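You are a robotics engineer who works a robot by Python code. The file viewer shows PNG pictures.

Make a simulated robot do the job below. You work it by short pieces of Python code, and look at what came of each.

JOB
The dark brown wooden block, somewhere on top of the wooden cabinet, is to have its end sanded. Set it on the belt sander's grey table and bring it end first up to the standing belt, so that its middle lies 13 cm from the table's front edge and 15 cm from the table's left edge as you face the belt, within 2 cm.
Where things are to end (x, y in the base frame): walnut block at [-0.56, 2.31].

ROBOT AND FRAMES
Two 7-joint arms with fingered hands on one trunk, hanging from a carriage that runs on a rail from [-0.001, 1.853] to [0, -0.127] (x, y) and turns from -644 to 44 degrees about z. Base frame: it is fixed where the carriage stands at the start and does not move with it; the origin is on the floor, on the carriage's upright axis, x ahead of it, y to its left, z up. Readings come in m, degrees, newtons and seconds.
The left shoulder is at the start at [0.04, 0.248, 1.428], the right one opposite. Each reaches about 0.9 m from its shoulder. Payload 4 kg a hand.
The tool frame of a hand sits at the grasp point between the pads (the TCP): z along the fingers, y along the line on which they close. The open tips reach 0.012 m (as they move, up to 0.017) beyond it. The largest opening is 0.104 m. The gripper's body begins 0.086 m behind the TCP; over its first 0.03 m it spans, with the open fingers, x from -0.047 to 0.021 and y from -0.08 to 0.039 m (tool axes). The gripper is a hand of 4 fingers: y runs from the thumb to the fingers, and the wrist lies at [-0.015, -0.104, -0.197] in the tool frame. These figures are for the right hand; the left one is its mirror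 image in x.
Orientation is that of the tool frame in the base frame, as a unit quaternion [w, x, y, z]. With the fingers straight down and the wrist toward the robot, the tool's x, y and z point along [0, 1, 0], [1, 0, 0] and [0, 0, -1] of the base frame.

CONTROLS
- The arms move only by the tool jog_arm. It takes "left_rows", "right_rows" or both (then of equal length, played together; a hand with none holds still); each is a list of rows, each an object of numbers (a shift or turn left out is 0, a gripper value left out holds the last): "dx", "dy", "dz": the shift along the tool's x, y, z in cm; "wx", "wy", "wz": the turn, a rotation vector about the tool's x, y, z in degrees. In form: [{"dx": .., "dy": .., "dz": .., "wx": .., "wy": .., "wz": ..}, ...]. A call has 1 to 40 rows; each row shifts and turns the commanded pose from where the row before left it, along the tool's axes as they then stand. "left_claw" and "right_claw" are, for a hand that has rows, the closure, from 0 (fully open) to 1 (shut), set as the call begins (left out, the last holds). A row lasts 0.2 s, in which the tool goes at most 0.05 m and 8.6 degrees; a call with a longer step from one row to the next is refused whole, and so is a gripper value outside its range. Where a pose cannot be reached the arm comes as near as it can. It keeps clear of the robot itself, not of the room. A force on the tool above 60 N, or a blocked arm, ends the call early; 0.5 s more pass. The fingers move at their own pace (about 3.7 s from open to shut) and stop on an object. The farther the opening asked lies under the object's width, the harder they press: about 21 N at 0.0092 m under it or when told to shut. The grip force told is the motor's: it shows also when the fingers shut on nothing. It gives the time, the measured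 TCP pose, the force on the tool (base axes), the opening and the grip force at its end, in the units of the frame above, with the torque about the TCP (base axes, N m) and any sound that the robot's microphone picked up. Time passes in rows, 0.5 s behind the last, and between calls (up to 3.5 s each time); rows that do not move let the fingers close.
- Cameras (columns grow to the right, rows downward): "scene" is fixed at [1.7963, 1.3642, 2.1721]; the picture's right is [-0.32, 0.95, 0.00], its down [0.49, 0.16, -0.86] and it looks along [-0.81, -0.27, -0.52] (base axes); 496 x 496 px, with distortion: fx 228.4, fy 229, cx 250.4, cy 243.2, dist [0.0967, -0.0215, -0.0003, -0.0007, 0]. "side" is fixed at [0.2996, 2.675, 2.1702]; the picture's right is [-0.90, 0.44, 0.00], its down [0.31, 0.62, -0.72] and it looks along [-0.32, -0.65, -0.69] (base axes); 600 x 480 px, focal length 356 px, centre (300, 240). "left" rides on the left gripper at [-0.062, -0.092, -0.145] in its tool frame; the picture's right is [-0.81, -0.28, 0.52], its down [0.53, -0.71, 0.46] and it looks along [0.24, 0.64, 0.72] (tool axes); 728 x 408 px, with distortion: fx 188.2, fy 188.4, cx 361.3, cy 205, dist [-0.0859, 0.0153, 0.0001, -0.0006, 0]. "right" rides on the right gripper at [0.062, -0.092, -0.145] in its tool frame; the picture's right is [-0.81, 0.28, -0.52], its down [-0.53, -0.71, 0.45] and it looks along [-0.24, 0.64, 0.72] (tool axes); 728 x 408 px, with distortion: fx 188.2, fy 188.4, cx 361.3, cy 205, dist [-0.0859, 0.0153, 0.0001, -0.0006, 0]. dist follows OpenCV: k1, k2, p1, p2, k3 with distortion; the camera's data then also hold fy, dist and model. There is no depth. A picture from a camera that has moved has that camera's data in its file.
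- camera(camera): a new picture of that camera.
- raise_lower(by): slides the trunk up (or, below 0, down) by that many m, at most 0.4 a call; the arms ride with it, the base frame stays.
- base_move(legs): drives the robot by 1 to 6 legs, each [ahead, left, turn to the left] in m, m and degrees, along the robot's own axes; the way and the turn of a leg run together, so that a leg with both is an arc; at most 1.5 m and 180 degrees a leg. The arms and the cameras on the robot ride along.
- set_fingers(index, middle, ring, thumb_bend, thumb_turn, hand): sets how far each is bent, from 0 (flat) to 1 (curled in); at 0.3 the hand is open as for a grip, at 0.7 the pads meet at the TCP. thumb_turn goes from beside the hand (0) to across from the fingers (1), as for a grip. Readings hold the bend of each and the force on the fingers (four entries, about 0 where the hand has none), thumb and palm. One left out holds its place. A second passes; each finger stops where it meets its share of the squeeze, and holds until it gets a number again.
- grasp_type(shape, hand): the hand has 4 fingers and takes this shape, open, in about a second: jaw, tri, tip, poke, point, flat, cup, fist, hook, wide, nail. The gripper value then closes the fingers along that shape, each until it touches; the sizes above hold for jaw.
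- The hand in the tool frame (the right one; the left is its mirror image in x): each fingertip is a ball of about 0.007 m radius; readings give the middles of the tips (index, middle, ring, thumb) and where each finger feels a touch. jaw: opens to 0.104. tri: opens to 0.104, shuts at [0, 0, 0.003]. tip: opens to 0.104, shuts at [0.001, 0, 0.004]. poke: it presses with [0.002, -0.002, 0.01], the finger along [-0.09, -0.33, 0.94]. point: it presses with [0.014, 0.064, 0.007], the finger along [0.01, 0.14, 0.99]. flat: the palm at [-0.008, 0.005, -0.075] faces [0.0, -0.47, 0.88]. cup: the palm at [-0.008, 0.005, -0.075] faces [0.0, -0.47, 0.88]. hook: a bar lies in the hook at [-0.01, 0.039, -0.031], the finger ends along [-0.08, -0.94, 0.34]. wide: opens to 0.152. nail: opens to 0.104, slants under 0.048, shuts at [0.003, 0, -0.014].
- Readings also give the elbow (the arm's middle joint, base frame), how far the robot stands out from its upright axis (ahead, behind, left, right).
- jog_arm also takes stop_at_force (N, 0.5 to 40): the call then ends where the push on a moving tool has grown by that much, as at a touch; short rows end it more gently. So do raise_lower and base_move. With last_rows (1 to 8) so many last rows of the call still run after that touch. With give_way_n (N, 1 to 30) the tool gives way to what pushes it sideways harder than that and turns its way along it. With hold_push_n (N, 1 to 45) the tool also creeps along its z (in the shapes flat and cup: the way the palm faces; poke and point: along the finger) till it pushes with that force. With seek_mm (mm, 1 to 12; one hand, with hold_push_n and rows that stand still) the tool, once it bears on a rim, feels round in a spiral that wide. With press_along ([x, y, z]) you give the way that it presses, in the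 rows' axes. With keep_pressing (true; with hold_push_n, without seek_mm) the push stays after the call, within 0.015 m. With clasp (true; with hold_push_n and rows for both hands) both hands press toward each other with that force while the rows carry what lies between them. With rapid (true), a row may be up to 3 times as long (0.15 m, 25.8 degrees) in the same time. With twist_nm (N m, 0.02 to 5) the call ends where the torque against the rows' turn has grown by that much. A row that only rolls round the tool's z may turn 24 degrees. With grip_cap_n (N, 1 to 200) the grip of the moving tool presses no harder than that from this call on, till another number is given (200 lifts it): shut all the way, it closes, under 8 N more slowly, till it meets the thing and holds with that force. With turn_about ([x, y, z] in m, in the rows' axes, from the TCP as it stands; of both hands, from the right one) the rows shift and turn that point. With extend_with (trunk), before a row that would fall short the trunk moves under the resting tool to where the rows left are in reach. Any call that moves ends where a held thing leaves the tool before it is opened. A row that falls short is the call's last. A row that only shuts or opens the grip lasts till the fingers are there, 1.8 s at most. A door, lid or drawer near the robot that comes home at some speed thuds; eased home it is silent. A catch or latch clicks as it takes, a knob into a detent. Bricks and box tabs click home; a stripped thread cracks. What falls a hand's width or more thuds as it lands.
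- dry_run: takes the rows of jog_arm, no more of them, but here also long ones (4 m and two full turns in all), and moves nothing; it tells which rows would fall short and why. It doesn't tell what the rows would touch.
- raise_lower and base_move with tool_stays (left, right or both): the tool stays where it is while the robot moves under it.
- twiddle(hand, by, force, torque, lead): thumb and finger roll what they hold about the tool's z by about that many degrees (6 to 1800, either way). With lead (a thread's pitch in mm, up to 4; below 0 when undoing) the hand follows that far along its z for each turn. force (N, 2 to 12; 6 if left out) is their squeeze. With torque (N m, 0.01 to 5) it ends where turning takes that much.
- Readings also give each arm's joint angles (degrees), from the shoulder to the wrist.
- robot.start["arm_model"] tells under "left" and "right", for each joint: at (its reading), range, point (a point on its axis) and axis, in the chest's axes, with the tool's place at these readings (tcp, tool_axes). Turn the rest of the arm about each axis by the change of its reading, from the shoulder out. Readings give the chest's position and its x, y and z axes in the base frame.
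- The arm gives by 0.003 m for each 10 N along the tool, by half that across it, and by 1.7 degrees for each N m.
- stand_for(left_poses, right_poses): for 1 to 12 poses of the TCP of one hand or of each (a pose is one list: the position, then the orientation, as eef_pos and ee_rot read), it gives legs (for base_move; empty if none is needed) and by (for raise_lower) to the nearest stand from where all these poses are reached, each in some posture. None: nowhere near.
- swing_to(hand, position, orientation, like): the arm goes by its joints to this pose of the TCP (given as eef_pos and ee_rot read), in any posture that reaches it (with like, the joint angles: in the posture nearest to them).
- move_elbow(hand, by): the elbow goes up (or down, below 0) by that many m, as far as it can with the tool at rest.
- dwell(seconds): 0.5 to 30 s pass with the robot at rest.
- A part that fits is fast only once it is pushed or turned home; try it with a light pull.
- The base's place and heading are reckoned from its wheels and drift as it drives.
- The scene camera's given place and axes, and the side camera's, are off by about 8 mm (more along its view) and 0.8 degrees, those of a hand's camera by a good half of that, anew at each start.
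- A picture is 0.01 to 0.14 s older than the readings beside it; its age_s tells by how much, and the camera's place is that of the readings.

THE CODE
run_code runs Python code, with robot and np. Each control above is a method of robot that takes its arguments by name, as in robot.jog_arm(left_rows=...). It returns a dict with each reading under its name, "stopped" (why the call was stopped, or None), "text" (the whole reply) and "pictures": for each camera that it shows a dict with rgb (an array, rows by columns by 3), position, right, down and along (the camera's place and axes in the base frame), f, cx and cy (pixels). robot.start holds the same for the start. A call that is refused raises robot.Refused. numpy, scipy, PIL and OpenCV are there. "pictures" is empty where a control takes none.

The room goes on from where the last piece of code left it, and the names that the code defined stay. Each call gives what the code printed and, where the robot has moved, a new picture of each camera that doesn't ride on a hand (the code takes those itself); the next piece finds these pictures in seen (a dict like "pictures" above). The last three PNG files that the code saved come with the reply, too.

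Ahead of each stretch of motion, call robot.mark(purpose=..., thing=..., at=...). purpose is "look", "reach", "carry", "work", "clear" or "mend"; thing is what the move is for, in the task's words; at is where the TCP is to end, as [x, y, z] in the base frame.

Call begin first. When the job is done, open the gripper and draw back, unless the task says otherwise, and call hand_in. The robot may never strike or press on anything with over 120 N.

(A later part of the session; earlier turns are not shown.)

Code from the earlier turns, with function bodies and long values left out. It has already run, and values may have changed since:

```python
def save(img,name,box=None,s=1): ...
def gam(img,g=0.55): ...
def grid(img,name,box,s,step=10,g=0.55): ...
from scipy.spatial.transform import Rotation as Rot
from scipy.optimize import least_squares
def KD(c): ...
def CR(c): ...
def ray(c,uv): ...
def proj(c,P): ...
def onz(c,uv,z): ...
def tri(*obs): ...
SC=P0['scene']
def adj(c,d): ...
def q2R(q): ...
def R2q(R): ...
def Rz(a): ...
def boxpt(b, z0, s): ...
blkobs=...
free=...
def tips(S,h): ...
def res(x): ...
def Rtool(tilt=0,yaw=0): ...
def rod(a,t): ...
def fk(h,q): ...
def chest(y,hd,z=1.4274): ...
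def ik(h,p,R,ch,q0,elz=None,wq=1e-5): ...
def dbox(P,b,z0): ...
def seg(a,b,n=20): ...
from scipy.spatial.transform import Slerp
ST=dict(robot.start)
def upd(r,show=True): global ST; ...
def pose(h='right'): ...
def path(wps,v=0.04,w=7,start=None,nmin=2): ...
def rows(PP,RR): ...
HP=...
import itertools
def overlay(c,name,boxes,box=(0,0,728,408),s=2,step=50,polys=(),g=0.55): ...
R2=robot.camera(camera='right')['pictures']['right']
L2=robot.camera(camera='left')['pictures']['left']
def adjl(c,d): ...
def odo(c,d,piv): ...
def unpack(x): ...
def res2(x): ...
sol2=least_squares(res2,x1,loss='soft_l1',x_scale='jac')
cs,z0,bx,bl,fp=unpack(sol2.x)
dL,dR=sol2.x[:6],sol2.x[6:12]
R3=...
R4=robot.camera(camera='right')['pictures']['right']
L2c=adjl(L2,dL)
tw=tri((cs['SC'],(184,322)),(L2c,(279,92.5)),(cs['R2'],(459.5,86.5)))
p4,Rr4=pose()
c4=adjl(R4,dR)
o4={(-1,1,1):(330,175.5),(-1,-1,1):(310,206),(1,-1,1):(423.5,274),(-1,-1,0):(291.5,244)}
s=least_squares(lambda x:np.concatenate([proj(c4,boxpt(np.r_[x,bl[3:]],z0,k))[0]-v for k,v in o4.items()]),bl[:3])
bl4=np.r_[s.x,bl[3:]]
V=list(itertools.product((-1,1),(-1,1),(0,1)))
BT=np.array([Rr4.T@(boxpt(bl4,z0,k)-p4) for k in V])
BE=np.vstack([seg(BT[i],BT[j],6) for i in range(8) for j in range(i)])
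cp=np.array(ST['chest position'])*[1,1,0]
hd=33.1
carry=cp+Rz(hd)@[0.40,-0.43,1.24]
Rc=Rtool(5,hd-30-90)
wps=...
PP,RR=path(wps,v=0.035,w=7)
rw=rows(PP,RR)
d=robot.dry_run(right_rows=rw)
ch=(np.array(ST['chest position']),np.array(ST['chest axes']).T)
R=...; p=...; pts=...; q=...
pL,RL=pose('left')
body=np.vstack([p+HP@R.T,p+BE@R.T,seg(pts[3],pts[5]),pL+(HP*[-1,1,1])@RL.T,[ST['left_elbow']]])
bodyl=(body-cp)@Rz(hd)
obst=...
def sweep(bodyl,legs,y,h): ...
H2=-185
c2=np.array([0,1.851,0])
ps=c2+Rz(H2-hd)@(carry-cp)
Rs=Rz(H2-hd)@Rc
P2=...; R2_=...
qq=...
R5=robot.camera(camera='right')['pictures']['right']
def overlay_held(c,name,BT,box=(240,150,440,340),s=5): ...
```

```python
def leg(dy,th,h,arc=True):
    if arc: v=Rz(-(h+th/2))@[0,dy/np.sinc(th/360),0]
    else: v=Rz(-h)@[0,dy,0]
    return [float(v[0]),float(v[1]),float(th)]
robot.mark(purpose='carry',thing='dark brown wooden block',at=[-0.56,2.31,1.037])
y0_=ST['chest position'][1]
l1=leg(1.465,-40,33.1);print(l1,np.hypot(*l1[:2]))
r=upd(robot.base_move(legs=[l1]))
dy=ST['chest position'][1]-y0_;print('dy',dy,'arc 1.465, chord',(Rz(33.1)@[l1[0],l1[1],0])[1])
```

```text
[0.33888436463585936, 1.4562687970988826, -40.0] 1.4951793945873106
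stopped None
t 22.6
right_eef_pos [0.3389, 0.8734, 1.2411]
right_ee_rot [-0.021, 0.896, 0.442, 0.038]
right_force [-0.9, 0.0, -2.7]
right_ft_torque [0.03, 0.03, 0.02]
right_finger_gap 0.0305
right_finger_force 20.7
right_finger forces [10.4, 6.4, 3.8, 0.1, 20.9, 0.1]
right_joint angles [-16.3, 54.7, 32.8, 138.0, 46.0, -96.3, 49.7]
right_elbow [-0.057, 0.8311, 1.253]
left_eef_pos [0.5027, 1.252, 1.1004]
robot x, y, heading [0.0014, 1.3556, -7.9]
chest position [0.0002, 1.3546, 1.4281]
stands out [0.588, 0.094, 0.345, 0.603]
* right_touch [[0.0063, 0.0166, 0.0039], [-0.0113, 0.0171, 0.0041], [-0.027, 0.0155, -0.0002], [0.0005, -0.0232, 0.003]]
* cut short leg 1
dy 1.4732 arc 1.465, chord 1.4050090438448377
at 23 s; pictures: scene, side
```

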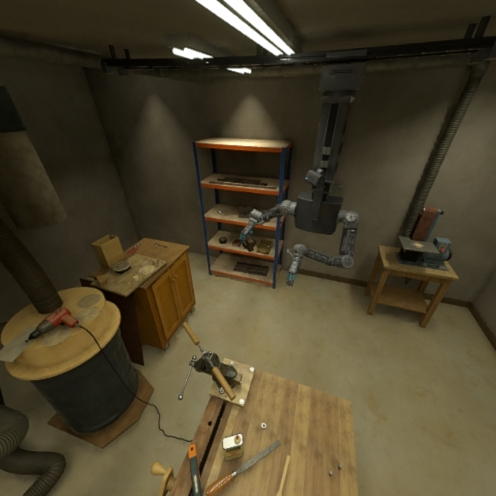

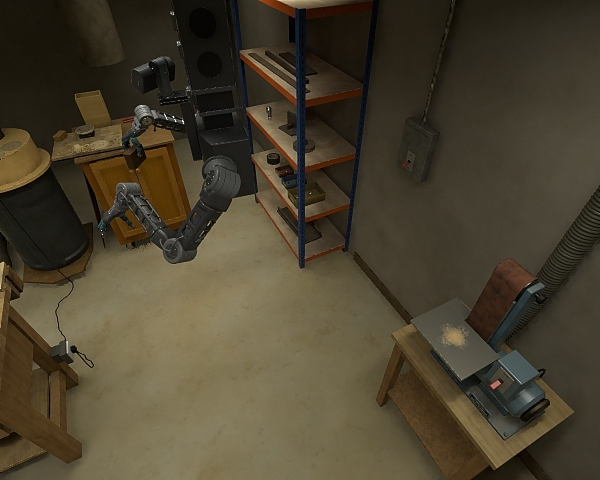

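```python
def leg2(dy,th,h):
    A=np.array([Rz(h)[1,:2],np.sinc(th/360)*Rz(h+th/2)[1,:2]])
    v=np.linalg.solve(A,[dy,dy]);return [float(v[0]),float(v[1]),float(th)]
sweep(bodyl,[(0.34,-88),(0.155,-88)],1.355,-7.9)
legs=[leg2(0.34,-88,-7.9),leg2(0.155,-88,-95.9)];print(legs)
robot.mark(purpose='carry',thing='dark brown wooden block',at=[-0.56,2.31,1.037])
r=upd(robot.base_move(legs=legs))
R6=robot.camera(camera='right')['pictures']['right'];L6=robot.camera(camera='left')['pictures']['left'];S6=dict(ST)
zt=fp[4,2]
TP=[fp[6],fp[4],fp[5],onz(cs['SD'],(500,356.5),zt),onz(cs['SD'],(465.5,320),zt)]
overlay(adjl(R6,dR),'a.png',[],polys=[TP])
grid(L6['rgb'],'b.png',(0,0,728,408),2,step=50)
```

```text
1.695 -95.9 {'shelf': 0.166, 'box': 1.091, 'belt': 0.529, 'tap': 0.54}
1.85 -183.9 {'shelf': 0.298, 'box': 1.492, 'belt': 0.078, 'tap': 0.92}
[[-0.2339432184720827, 0.31079539566657355, -88.0], [-0.14532187662953047, -0.10164084139178343, -88.0]]
stopped None
t 30.7
right_eef_pos [-0.37, 2.3032, 1.2408]
right_ee_rot [-0.038, -0.472, 0.881, -0.023]
right_force [0.6, 0.0, -2.7]
right_ft_torque [0.02, 0.01, 0.0]
right_finger_gap 0.0299
right_finger_force 20.8
right_finger forces [11.3, 6.0, 2.3, 0.0, 19.6, 0.1]
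right_joint angles [-16.3, 54.7, 32.8, 138.0, 46.0, -96.3, 49.7]
right_elbow [0.0212, 2.3703, 1.2541]
left_eef_pos [-0.5098, 1.9141, 1.1002]
robot x, y, heading [0.0002, 1.8451, 175.7]
chest position [-0.0004, 1.8469, 1.4282]
stands out [0.588, 0.094, 0.345, 0.603]
* right_touch [[0.0072, 0.0172, 0.0041], [-0.0108, 0.017, 0.0038], [-0.0269, 0.0164, -0.0003], [0.0012, -0.0232, 0.0026]]
* cut short leg 1, 2
at 31 s; pictures: scene, side, a.png, b.png
```

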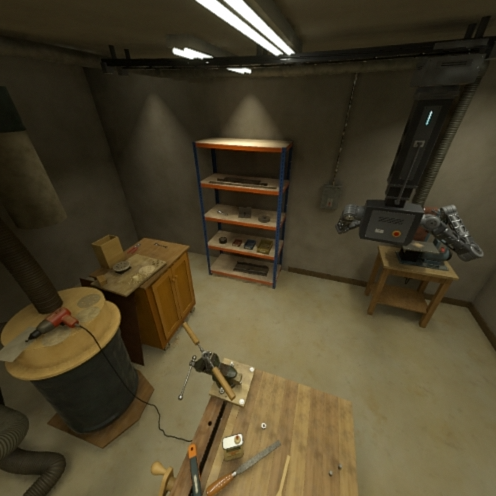

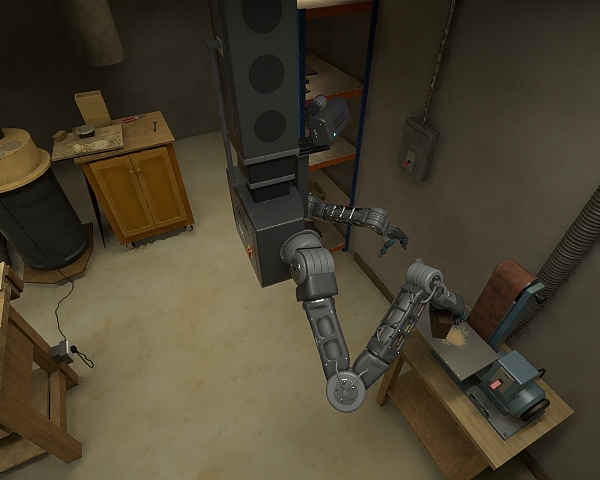

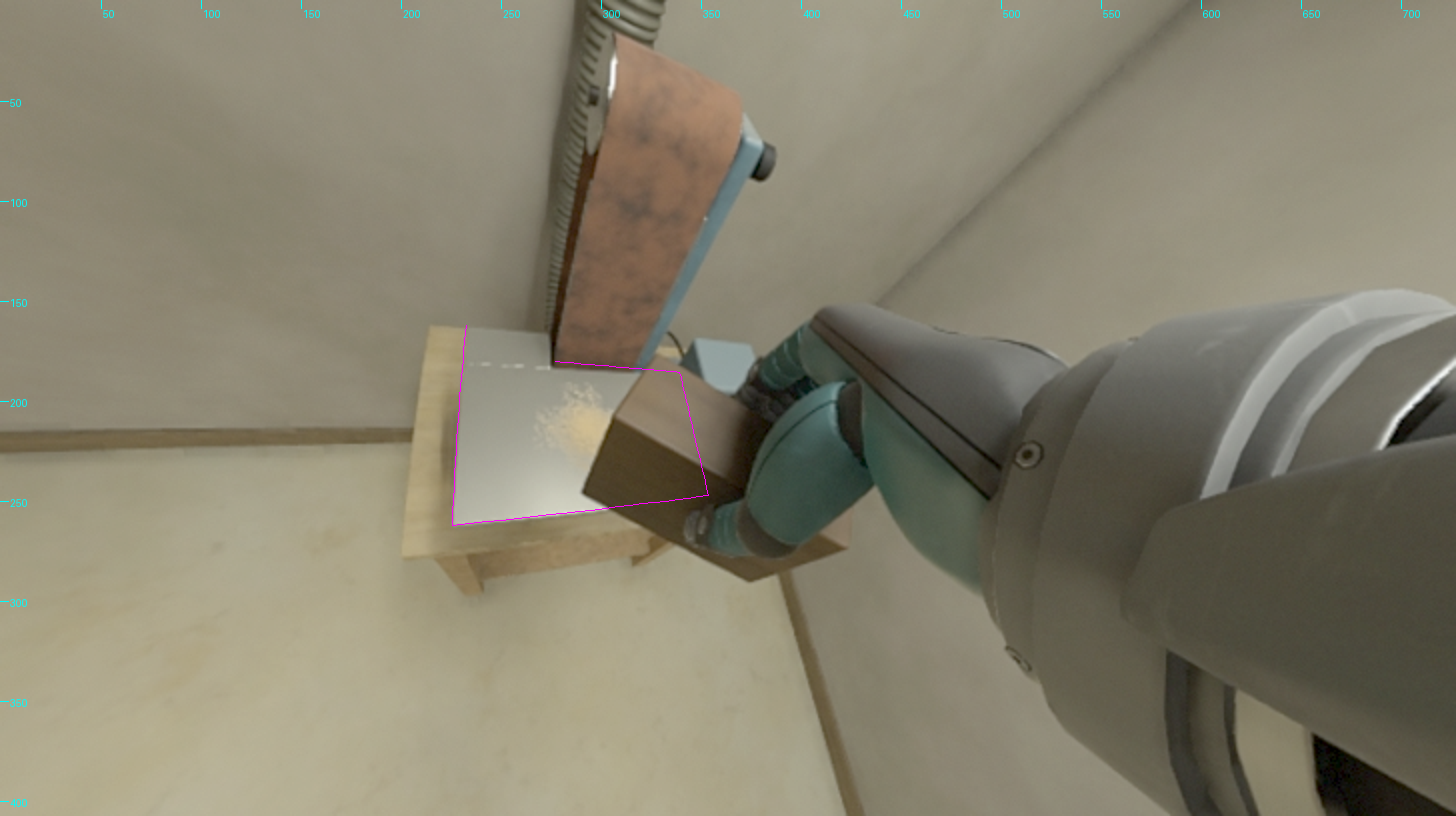

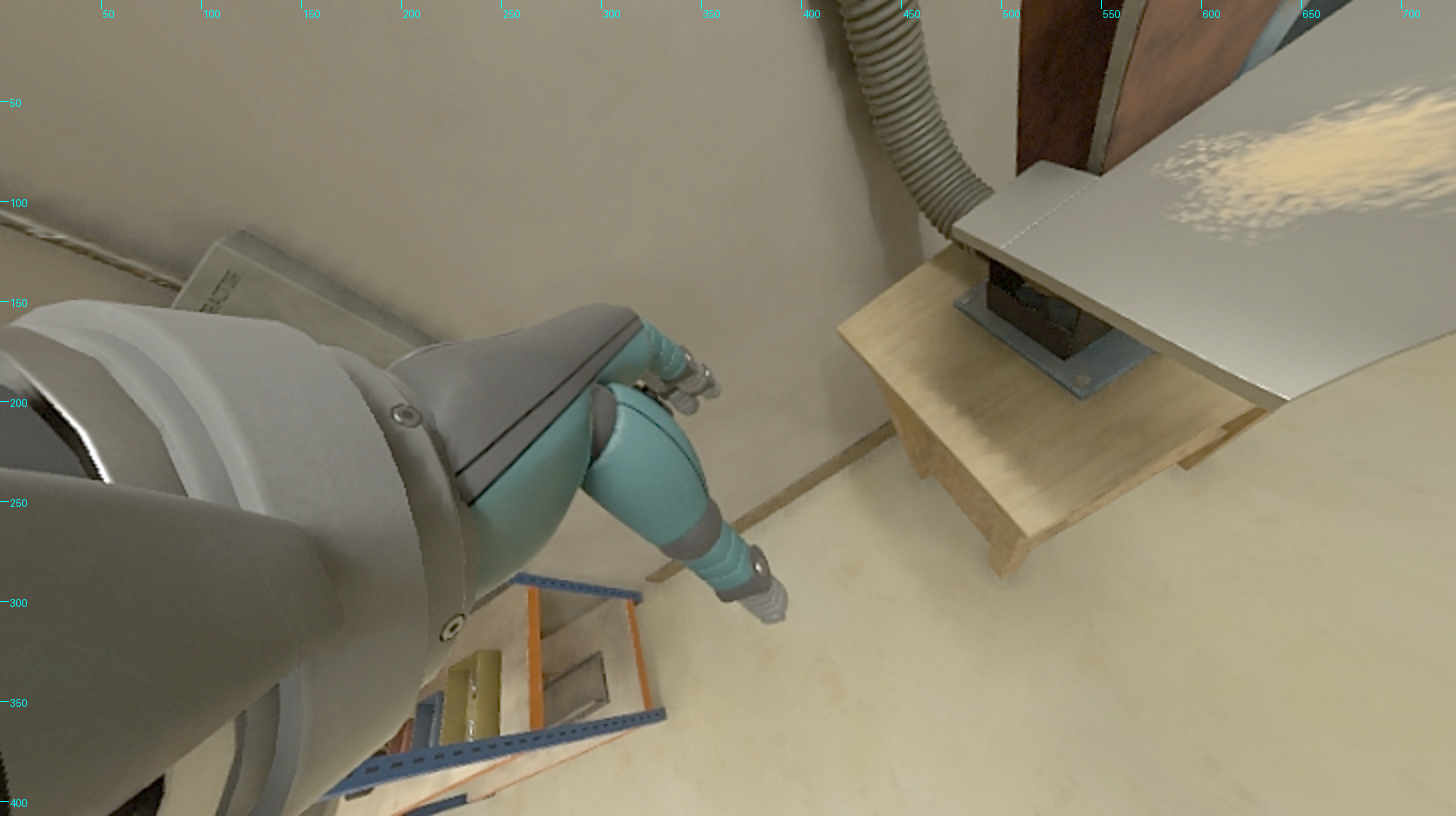

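```python
SD6=seen['side']
grid(R6['rgb'],'a.png',(195,145,365,300),7,step=10,g=0.8)
grid(L6['rgb'],'b.png',(460,20,670,220),6,step=10,g=0.7)
grid(R6['rgb'],'c.png',(280,165,440,300),7,step=10,g=0.6)
```

```text
at 31 s; pictures: a.png, b.png, c.png
```

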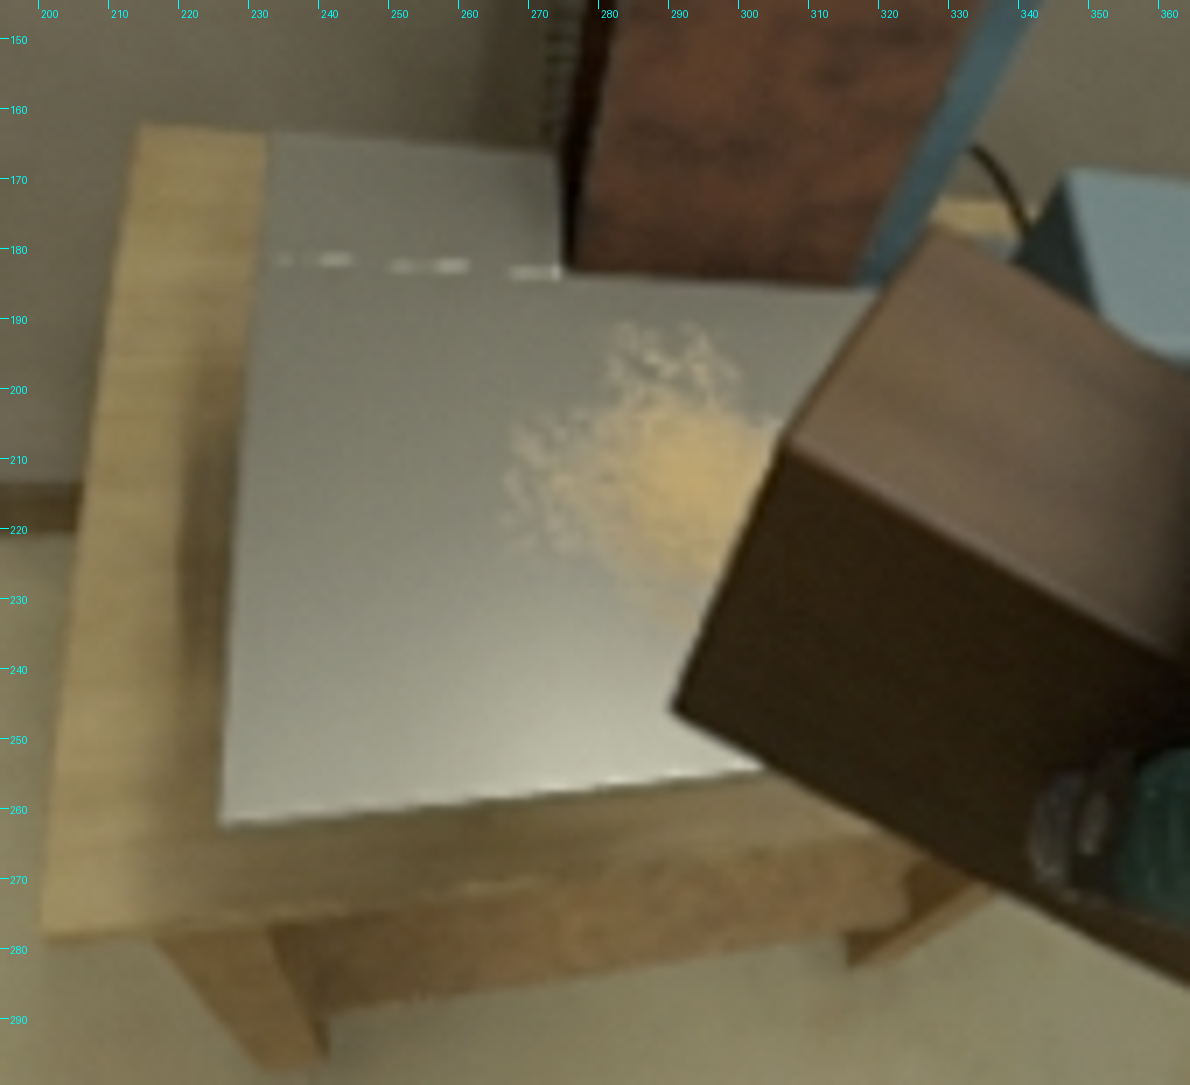

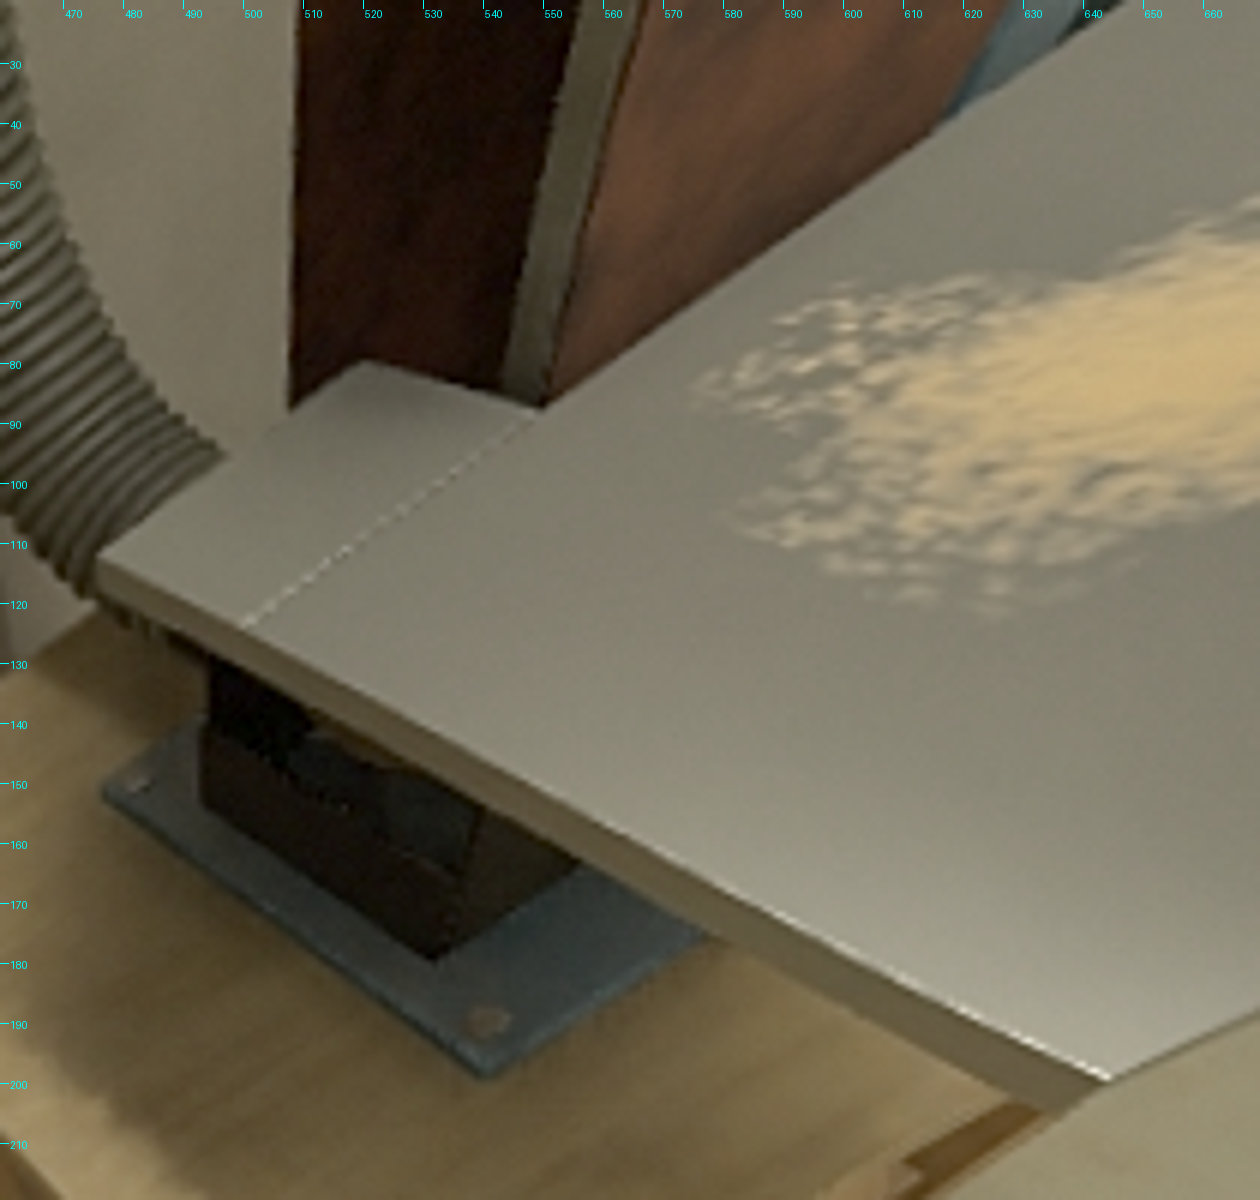

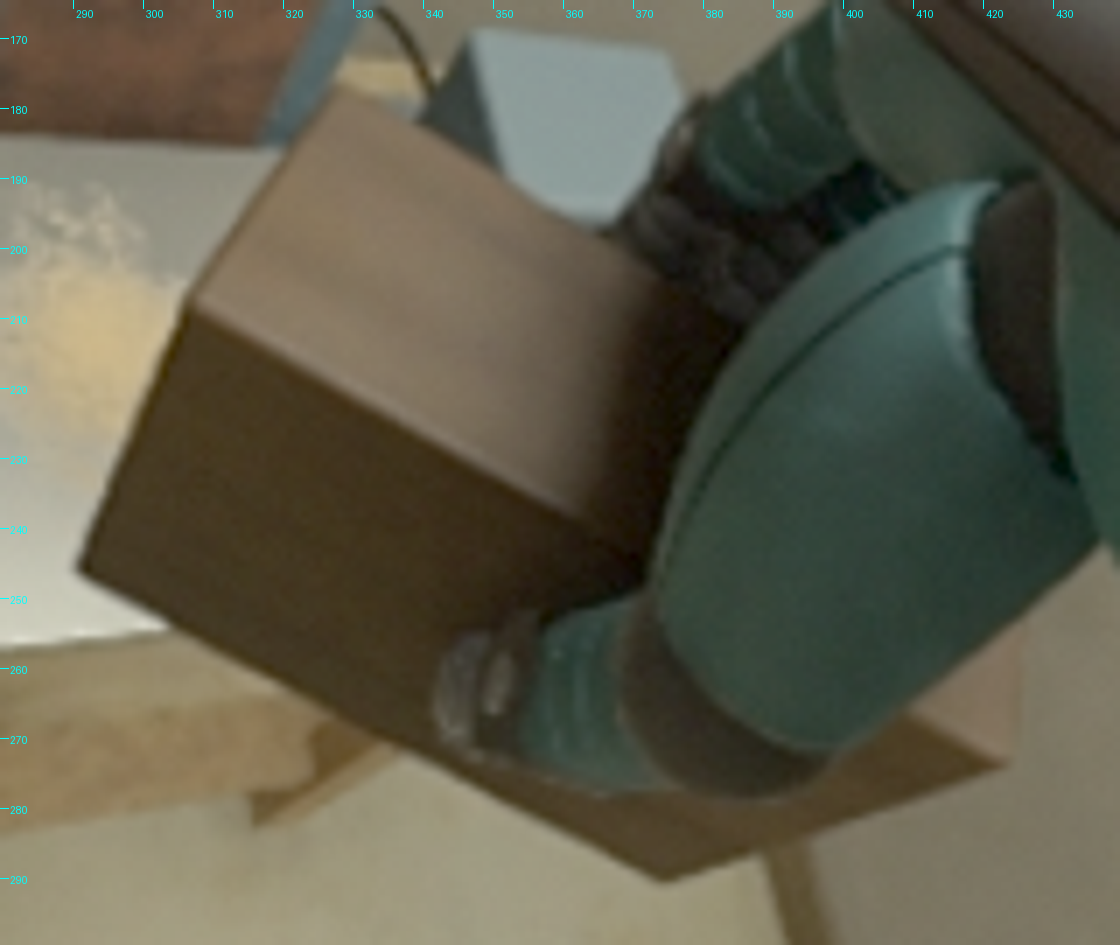

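```python
blkobs[(-1,1,1)].update(R3=(328.5,177.5));blkobs[(-1,-1,1)].update(R3=(309,210));blkobs[(1,-1,1)].update(R3=(424.5,272));blkobs[(-1,-1,0)].update(R3=(291,246.5))
free[7].update(R6=(200.3,278),L6=(513,269))
h6={(-1,1,1):(328.5,176.5),(-1,-1,1):(306.5,207.3),(1,-1,1):(424.3,274),(-1,-1,0):(290,246.3),(1,-1,0):(374.7,290.8)}
def tabpt(t,a,b): return np.array([t[0],t[1],t[2]])+Rz(t[3])@[-a,b,0]   # a: from front edge, b: from left edge
def heldW(hp,dims,p,R,k):
    loc=np.array([k[0]*dims[0]/2,k[1]*dims[1]/2,(k[2]-.5)*dims[2]])
    return p+R@(hp[:3]+Rtool(0,0).T@Rot.from_rotvec(hp[3:]).as_matrix()@loc)
n2=len(sol2.x);p6,Rr6=pose()
def res3(x):
    xa=x[:n2];od=x[n2:n2+2];t=x[n2+2:n2+10];hp=x[n2+10:n2+16]
    global _ex
    piv=np.array([0,1.847,0])
    _ex={'R3':odo(adjl(R3,xa[6:12]),xa[-2:],np.array([0,-.12,0])),'R6':odo(adjl(R6,xa[6:12]),od,piv),'L6':odo(adjl(L6,xa[:6]),od,piv)}
    r=list(res2(xa));c=unpack(xa)[0];D,D2,W1,W=t[4:]
    for (a,b),o in [((0,0),{'R6':(225.7,262.3),'L6':(644.5,199.5),'SD':(409.5,319.5),'SC':(403.5,247.5)}),((D2,0),{'R6':(233,163.3),'L6':(475.5,111.7),'SD':(455.5,297),'SC':(398,235.3)}),
        ((D,W1),{'R6':(274.7,183.3),'L6':(550,87.7)}),((D2,W1),{'R6':(274.5,166.7),'L6':(520,79.3)}),((D,0),{'L6':(499.5,124.2)}),((0,W),{'SD':(461,379),'SC':(439,252)}),((D,W),{'SD':(500,356.5)})]:
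        for k,uv in o.items(): r.extend((proj(c[k],tabpt(t,a,b))[0]-uv)/0.6)
    for k,uv,a in [('R6',(303,254.2),0),('R6',(316,185.6),D),('L6',(643,20),D),('L6',(669,187.7),0)]:
        r.append((-(Rz(-t[3])@(onz(c[k],uv,t[2])-t[:3]))[0]-a)/0.0012)
    cc=adjl(R6,xa[6:12])
    for k,uv in h6.items(): r.extend((proj(cc,heldW(hp,xa[34:37],p6,Rr6,k))[0]-uv)/0.6)
    r.append((hp[1]+0.003)/0.001)
    return np.r_[r,od[0]/0.01,od[1]/0.7]
_unpack=unpack
def unpack(x):
    o=_unpack(x);o[0].update(_ex);return o
x3=np.r_[sol2.x,0,0,-0.43,2.163,0.982,0,0.187,0.24,0.095,0.27,0,0,0.014,0,0,0]
sol3=least_squares(res3,x3,loss='soft_l1',x_scale='jac')
x=sol3.x;sd=np.sqrt(np.diag(np.linalg.inv(sol3.jac.T@sol3.jac)))
print(x[:24].reshape(4,6)*[1,1,1,57.3,57.3,57.3]);print('z0,blk',x[24],x[31:37]);print('odo',x[n2:n2+2],sd[n2:n2+2]);print('table',x[n2+2:n2+10],sd[n2+2:n2+10]);print('held',x[n2+10:n2+13],np.degrees(x[n2+13:]),sd[n2+10:]);print(np.round(sol3.fun[-52:],1))
dL,dR=x[:6],x[6:12];dims=x[34:37];hp=x[n2+10:];od=x[n2:n2+2];tw_=x[n2+2:n2+10].copy()
piv=np.array([0,1.847,0]);T=tw_.copy();T[:3]=Rz(-od[1])@(tw_[:3]-piv-[0,od[0],0])+piv;T[3]-=od[1]
print('table in odometry frame',T,'target',tabpt(T,.13,.15),'world',tabpt(tw_,.13,.15))
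cR,cL=adjl(R6,dR),adjl(L6,dL)
def tabc(P): q=Rz(-T[3])@(P-T[:3]);return q*[-1,1,1]
print('belt L',tabc(onz(cR,(276.5,183.3),T[2])),tabc(onz(cL,(551,86.5),T[2])),'belt R',tabc(onz(cR,(316.5,185.5),T[2])),tabc(onz(cL,(616,40),T[2])))
def plane(c,a,b):
    o,d1=ray(c,a);_,d2=ray(c,b);n=np.cross(d1,d2);return n,n@o
for e in [((cR,(276.7,182),(282.7,145)),(cL,(551,84),(566.5,20))),((cR,(316.7,185),(335.5,145)),(cL,(616.5,39),(626.5,20)))]:
    pl_=[plane(*k) for k in e]
    for z in (0.99,1.05): print(tabc(np.linalg.solve([pl_[0][0],pl_[1][0],[0,0,1]],[pl_[0][1],pl_[1][1],z])))
```

```text
[[-0.0014  0.0005 -0.0004 -0.5618 -0.5411  0.1174]
 [-0.0025  0.0031 -0.0027 -0.0369  0.2192 -0.0531]
 [-0.0025 -0.0004 -0.0004  0.292  -0.4438 -0.6964]
 [-0.0002  0.0004 -0.0006 -0.0706 -0.1682 -0.2386]]
z0,blk 0.9019585958963242 [ 0.6832 -0.3699 -3.4739  0.1085  0.0387  0.0819]
odo [0.0026 0.1555] [0.005  0.3738]
table [-0.4343  2.1628  0.9782  0.1913  0.185   0.2386  0.0948  0.2695] [0.0022 0.0044 0.0023 0.3528 0.0012 0.0015 0.0011 0.0021]
held [ 0.0026 -0.0026  0.0127] [-0.3512 -5.6817 -1.9908] [0.001  0.0009 0.0025 0.0089 0.0084 0.008 ]
[-0.1  0.   0.5 -0.1 -1.2  0.4  0.2  0.8 -0.3 -0.2 -0.7  0.1 -0.9  0.4  1.   0.4 -0.1 -0.2 -0.3  0.5 -0.3 -0.8 -0.1 -0.1 -0.3  0.2 -0.1 -0.3  0.2  0.1  0.4
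  0.2  0.1 -0.9  0.1 -0.5  0.1  1.   0.2  0.  -0.7  0.2  0.4 -0.5  0.  -0.4 -0.   0.7  0.4  0.4  0.3  0.2]
table in odometry frame [-0.4335  2.1614  0.9782  0.0358  0.185   0.2386  0.0948  0.2695] target [-0.5636  2.3113  0.9782] world [-0.5648  2.3124  0.9782]
belt L [0.1848 0.0983 0.    ] [0.1851 0.0976 0.    ] belt R [0.1856 0.2015 0.    ] [0.1848 0.1958 0.    ]
[0.1867 0.0984 0.0118]
[0.1869 0.0976 0.0718]
[0.1898 0.2036 0.0118]
[0.1946 0.206  0.0718]
at 31 s; pictures: none, as the robot has not moved
```

```python
Q=Rot.from_rotvec(hp[3:]*[0.6,0.96,1]).as_matrix()
RP=Rz(T[3])@Q.T@Rtool(0,0)
def tcp_for(a,b,gap=0): return tabpt(T,a,b)+[0,0,dims[2]/2+gap]-RP@hp[:3]
pa=tcp_for(0.10,0.15,0.010);print(pa,tcp_for(.132,.15))
p,R=pose()
Rm=Slerp([0,1],Rot.from_matrix([R,RP]))(0.85).as_matrix()
PP,RR=path([(pa+[0.03,0,0.05],Rm),(pa,RP)],v=0.028,w=6);rw=rows(PP,RR)
d=robot.dry_run(right_rows=rw);print(len(rw),d['text'])
beltbox=([-0.67,2.325,0,0.10,0.135,0.36],0.97)
print([round(float(dbox(a+np.vstack([HP,BE])@b.T,*beltbox).min()),3) for a,b in zip(PP,RR)])
print('final',np.round(dbox(tcp_for(.133,.15)+HP@RP.T,*beltbox),3))
if 'every row is in reach' in d:
    robot.mark(purpose='carry',thing='dark brown wooden block',at=list(tcp_for(.10,.15)))
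    r=upd(robot.jog_arm(right_rows=rw))
    R7=robot.camera(camera='right')['pictures']['right'];L7=robot.camera(camera='left')['pictures']['left']
    def model():
        p,R=pose();W=[heldW(hp,dims,p,R,k) for k in V]
        E=[[W[i],W[j]] for i in range(8) for j in range(i) if sum(x!=y for x,y in zip(V[i],V[j]))==1]
        return E+[[tabpt(T,*k) for k in [(0,0),(T[5],0),(T[5],T[6]),(T[4],T[6]),(T[4],T[7]),(0,T[7]),(0,0)]]]
    overlay(adjl(R7,dR),'a.png',[],polys=model());overlay(adjl(L7,dL),'b.png',[],polys=model(),box=(440,0,728,230),s=4,step=20)
```

```text
[-0.5299  2.314   1.0415] [-0.5619  2.3139  1.0315]
12 every row is in reach
right fingertips at the last pose, as now bent (base frame): [[-0.539, 2.335, 1.038], [-0.521, 2.336, 1.037], [-0.505, 2.336, 1.039], [-0.531, 2.287, 1.038]]
[0.175, 0.169, 0.159, 0.145, 0.132, 0.12, 0.106, 0.09, 0.075, 0.061, 0.048, 0.04, 0.035]
final [0.106 0.1   0.105 0.112 0.118 0.037 0.03  0.035 0.041 0.052 0.04  0.106]
stopped None
t 33.8
right_eef_pos [-0.5314, 2.3143, 1.0417]
right_ee_rot [-0.048, -0.016, 0.999, 0.002]
right_force [0.5, -0.5, -2.8]
right_ft_torque [0.01, -0.05, 0.03]
right_finger_gap 0.0292
right_finger_force 21.5
right_finger forces [11.1, 6.6, 2.3, 0.0, 19.9, 0.1]
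right_joint angles [25.7, 36.3, -24.8, 90.3, 4.2, -102.2, 98.6]
right_elbow [-0.1544, 2.29, 1.1977]
left_eef_pos [-0.5098, 1.9142, 1.1002]
robot x, y, heading [0.0002, 1.8451, 175.7]
chest position [-0.0005, 1.8468, 1.4279]
stands out [0.613, 0.094, 0.345, 0.509]
* right_touch [[0.0067, 0.0167, 0.004], [-0.0109, 0.0171, 0.0044], [-0.0265, 0.0166, 0.0004], [0.0012, -0.0232, 0.0025]]
* right joints allow a turn about the tool's z of [30.0, -260.0]
at 34 s; pictures: scene, side, a.png, b.png
```

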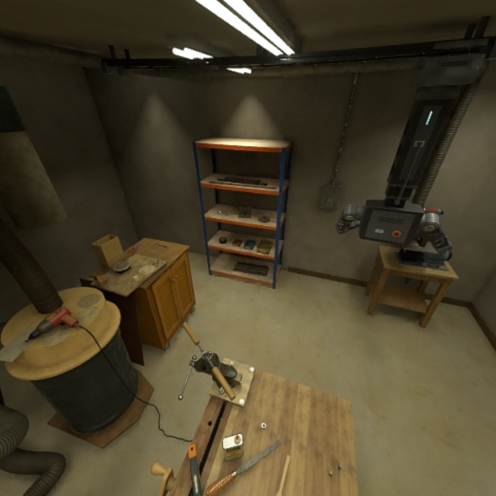

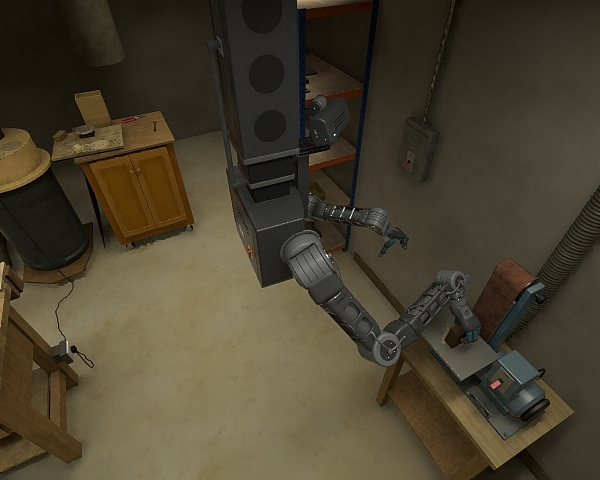

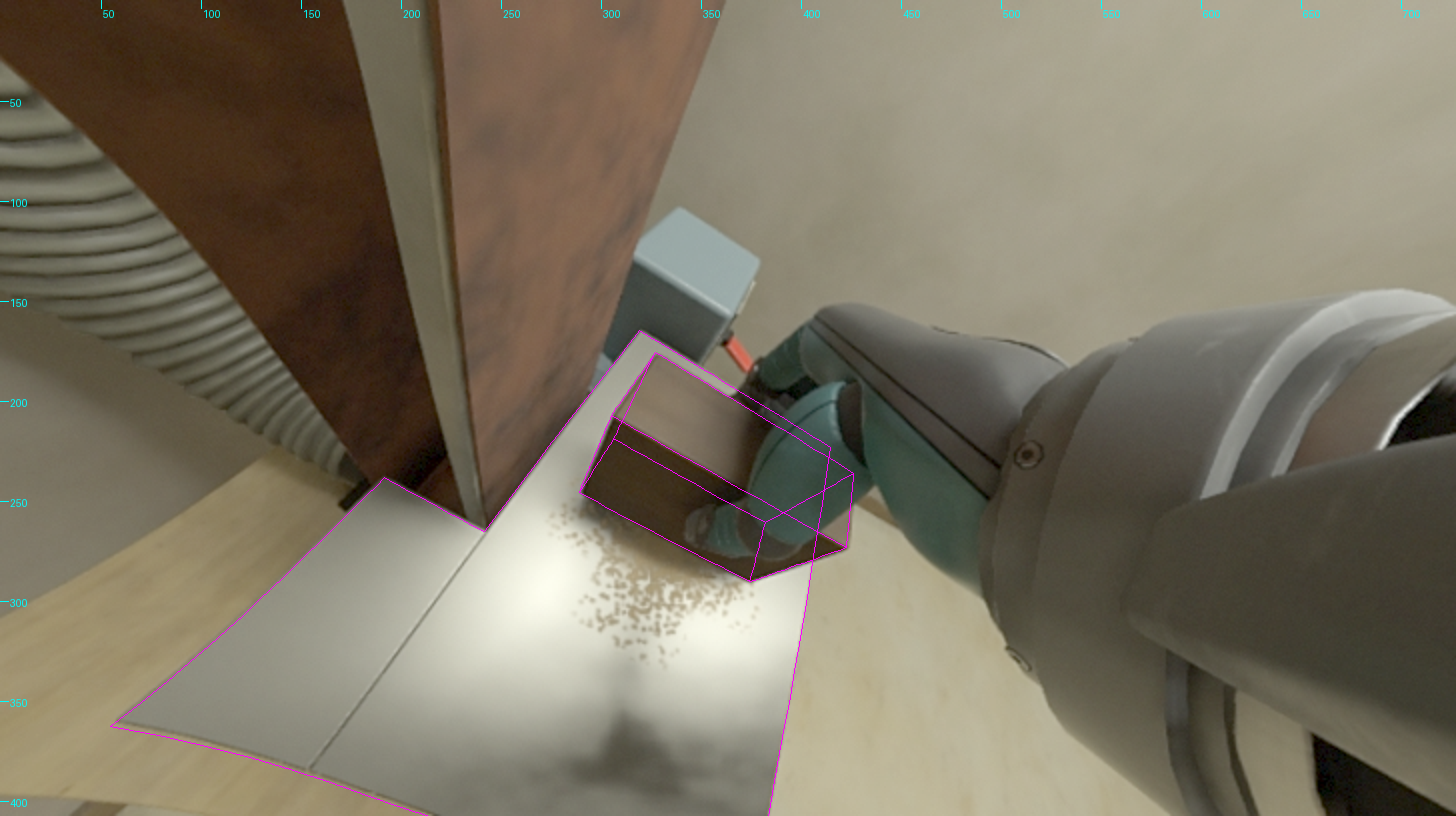

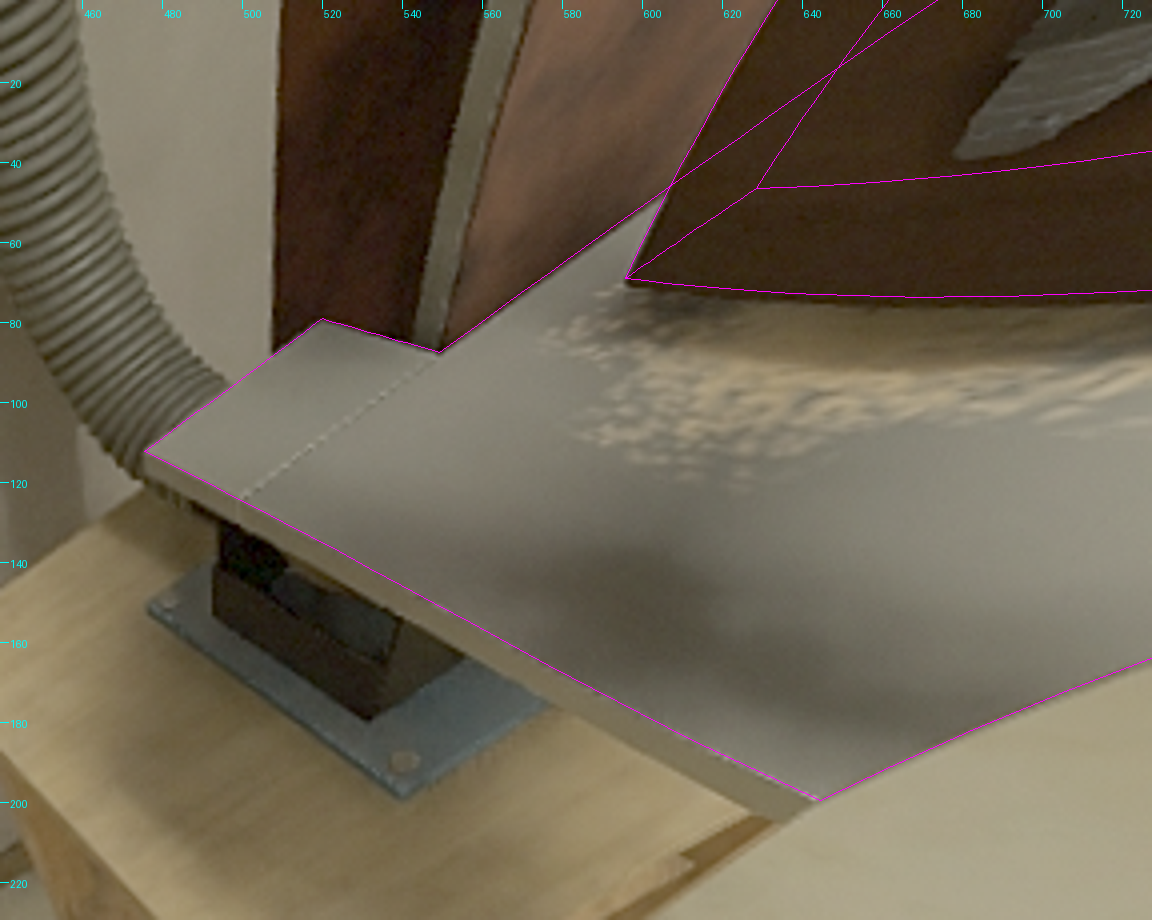

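```python
def lin(steps):
    p,R=pose();return [dict(zip(['dx','dy','dz'],[float(v) for v in R.T@np.array(s)*100])) for s in steps]
robot.mark(purpose='carry',thing='dark brown wooden block',at=list(tcp_for(.10,.15)))
r=upd(robot.jog_arm(right_rows=lin([[0,0,-z] for z in (.003,.003,.002,.001,.001,.001,.001)]),stop_at_force=2.5))
R8=robot.camera(camera='right')['pictures']['right'];L8=robot.camera(camera='left')['pictures']['left']
overlay(adjl(R8,dR),'a.png',[],polys=model(),box=(180,140,450,340),s=4,step=20);overlay(adjl(L8,dL),'b.png',[],polys=model(),box=(440,0,728,230),s=4,step=20)
p,R=pose();print(tabc(p+R@hp[:3]))
```

```text
stopped stopped in row 7 (right hand): the force on the tool changed by as much as was asked; the commanded pose now lies on the row's line, as far along as the tool got
t 35.6
right_eef_pos [-0.5312, 2.3139, 1.0337]
right_ee_rot [-0.048, -0.016, 0.999, 0.002]
right_force [0.1, -0.3, -1.5]
right_ft_torque [-0.04, 0.0, -0.01]
right_finger_gap 0.0299
right_finger_force 21.1
right_finger forces [11.6, 7.0, 2.5, 0.0, 21.1, 0.1]
right_joint angles [25.2, 36.0, -24.9, 89.5, 3.8, -101.2, 98.9]
right_elbow [-0.1522, 2.2864, 1.1946]
left_eef_pos [-0.5098, 1.9141, 1.1]
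robot x, y, heading [0.0002, 1.8451, 175.7]
chest position [-0.0004, 1.8468, 1.4279]
stands out [0.612, 0.094, 0.345, 0.508]
* right_touch [[0.0049, 0.017, 0.0039], [-0.0105, 0.0161, 0.0041], [-0.0276, 0.0158, 0.0002], [0.0002, -0.0228, 0.0031]]
* right joints allow a turn about the tool's z of [30.0, -250.0]
* stopped in row 7 (right hand) the force on the tool changed by as much as was asked; the commanded pose now lies on the row's line, as far along as the tool got
[0.1013 0.15   0.0432]
at 36 s; pictures: scene, side, a.png, b.png
```

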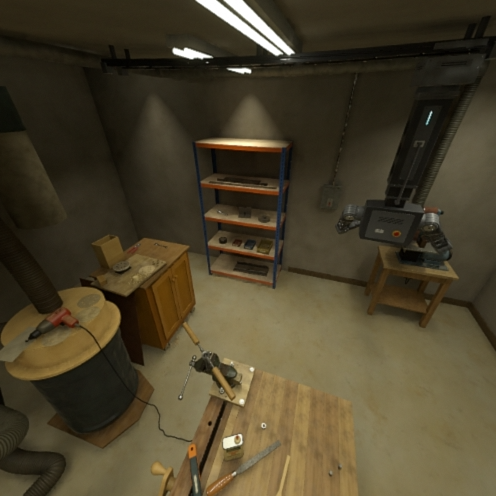

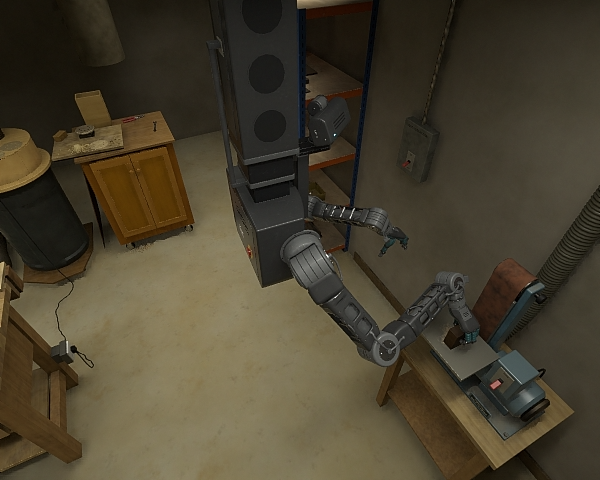

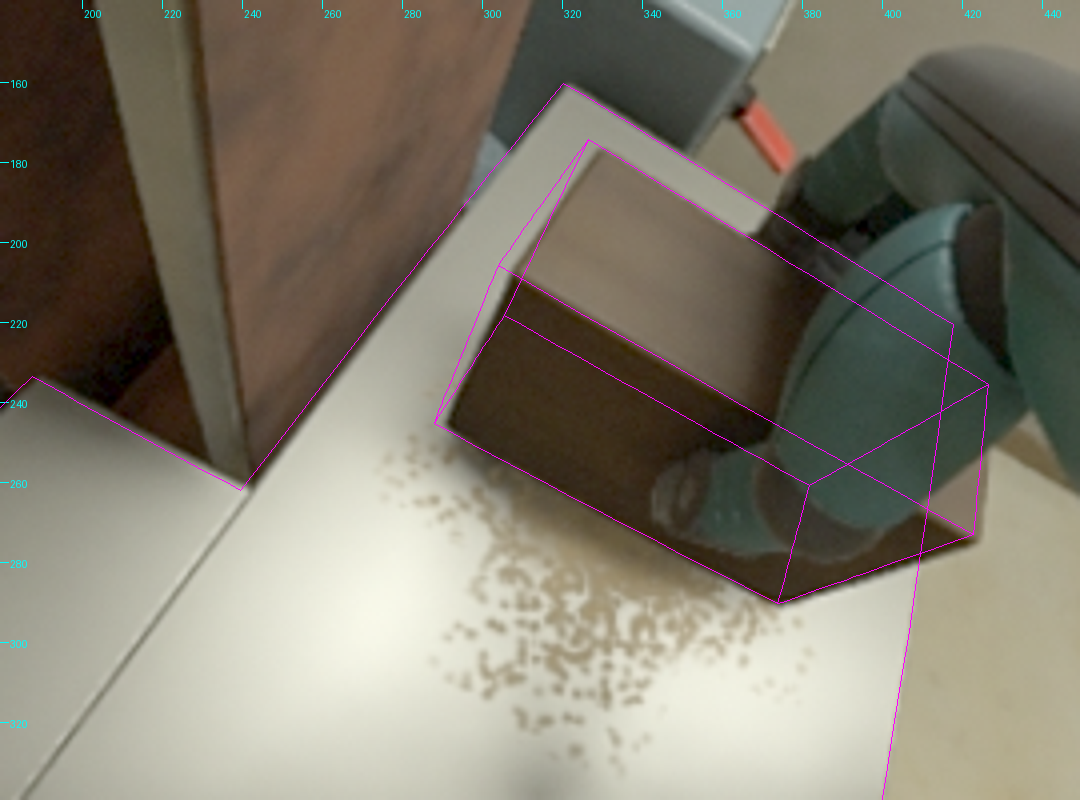

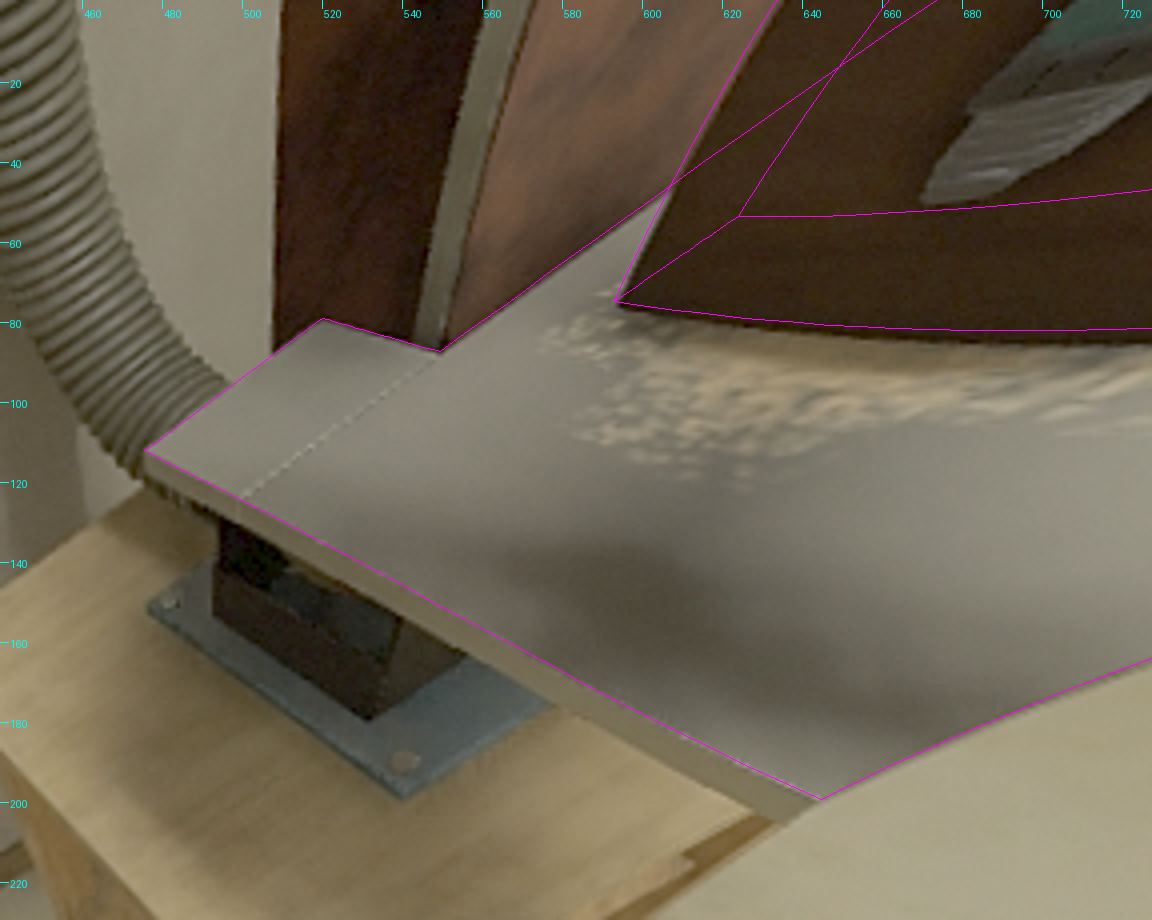

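```python
robot.mark(purpose='carry',thing='dark brown wooden block',at=list(tcp_for(.133,.15,0.002)))
steps=[[-s,0,-0.0001 if i<5 else 0] for i,s in enumerate((.003,.005,.005,.005,.005,.004,.003,.002,.0015,.001,.001,.001))]
r=upd(robot.jog_arm(right_rows=lin(steps),stop_at_force=4))
R9=robot.camera(camera='right')['pictures']['right'];L9=robot.camera(camera='left')['pictures']['left']
grid(R9['rgb'],'a.png',(220,140,450,340),5,step=10);grid(L9['rgb'],'b.png',(500,0,728,130),5,step=10)
overlay(adjl(L9,dL),'c.png',[],polys=model(),box=(440,0,728,230),s=4,step=20)
p,R=pose();print(tabc(p+R@hp[:3]))
```

```text
stopped stopped in row 11 (right hand): the force on the tool changed by as much as was asked; the commanded pose now lies on the row's line, as far along as the tool got
t 38.2
right_eef_pos [-0.5634, 2.3153, 1.0325]
right_ee_rot [-0.048, -0.016, 0.999, 0.002]
right_force [1.8, 0.8, 1.1]
right_ft_torque [-0.03, 0.01, -0.03]
right_finger_gap 0.0298
right_finger_force 20.8
right_finger forces [11.6, 7.2, 3.1, 0.0, 21.5, 0.0]
right_joint angles [31.0, 32.3, -26.6, 81.1, 2.2, -98.8, 97.3]
right_elbow [-0.1784, 2.271, 1.2016]
left_eef_pos [-0.5098, 1.9143, 1.1001]
robot x, y, heading [0.0002, 1.8451, 175.7]
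chest position [-0.0005, 1.8469, 1.4279]
stands out [0.646, 0.094, 0.345, 0.488]
* right_touch [[0.0056, 0.0177, 0.0039], [-0.0114, 0.0168, 0.0041], [-0.0281, 0.0161, 0.0004], [-0.0005, -0.0223, 0.0031]]
* right joints allow a turn about the tool's z of [80.0, -200.0]
* stopped in row 11 (right hand) the force on the tool changed by as much as was asked; the commanded pose now lies on the row's line, as far along as the tool got
[0.1335 0.1514 0.042 ]
at 38 s; pictures: scene, side, a.png, b.png, c.png
```

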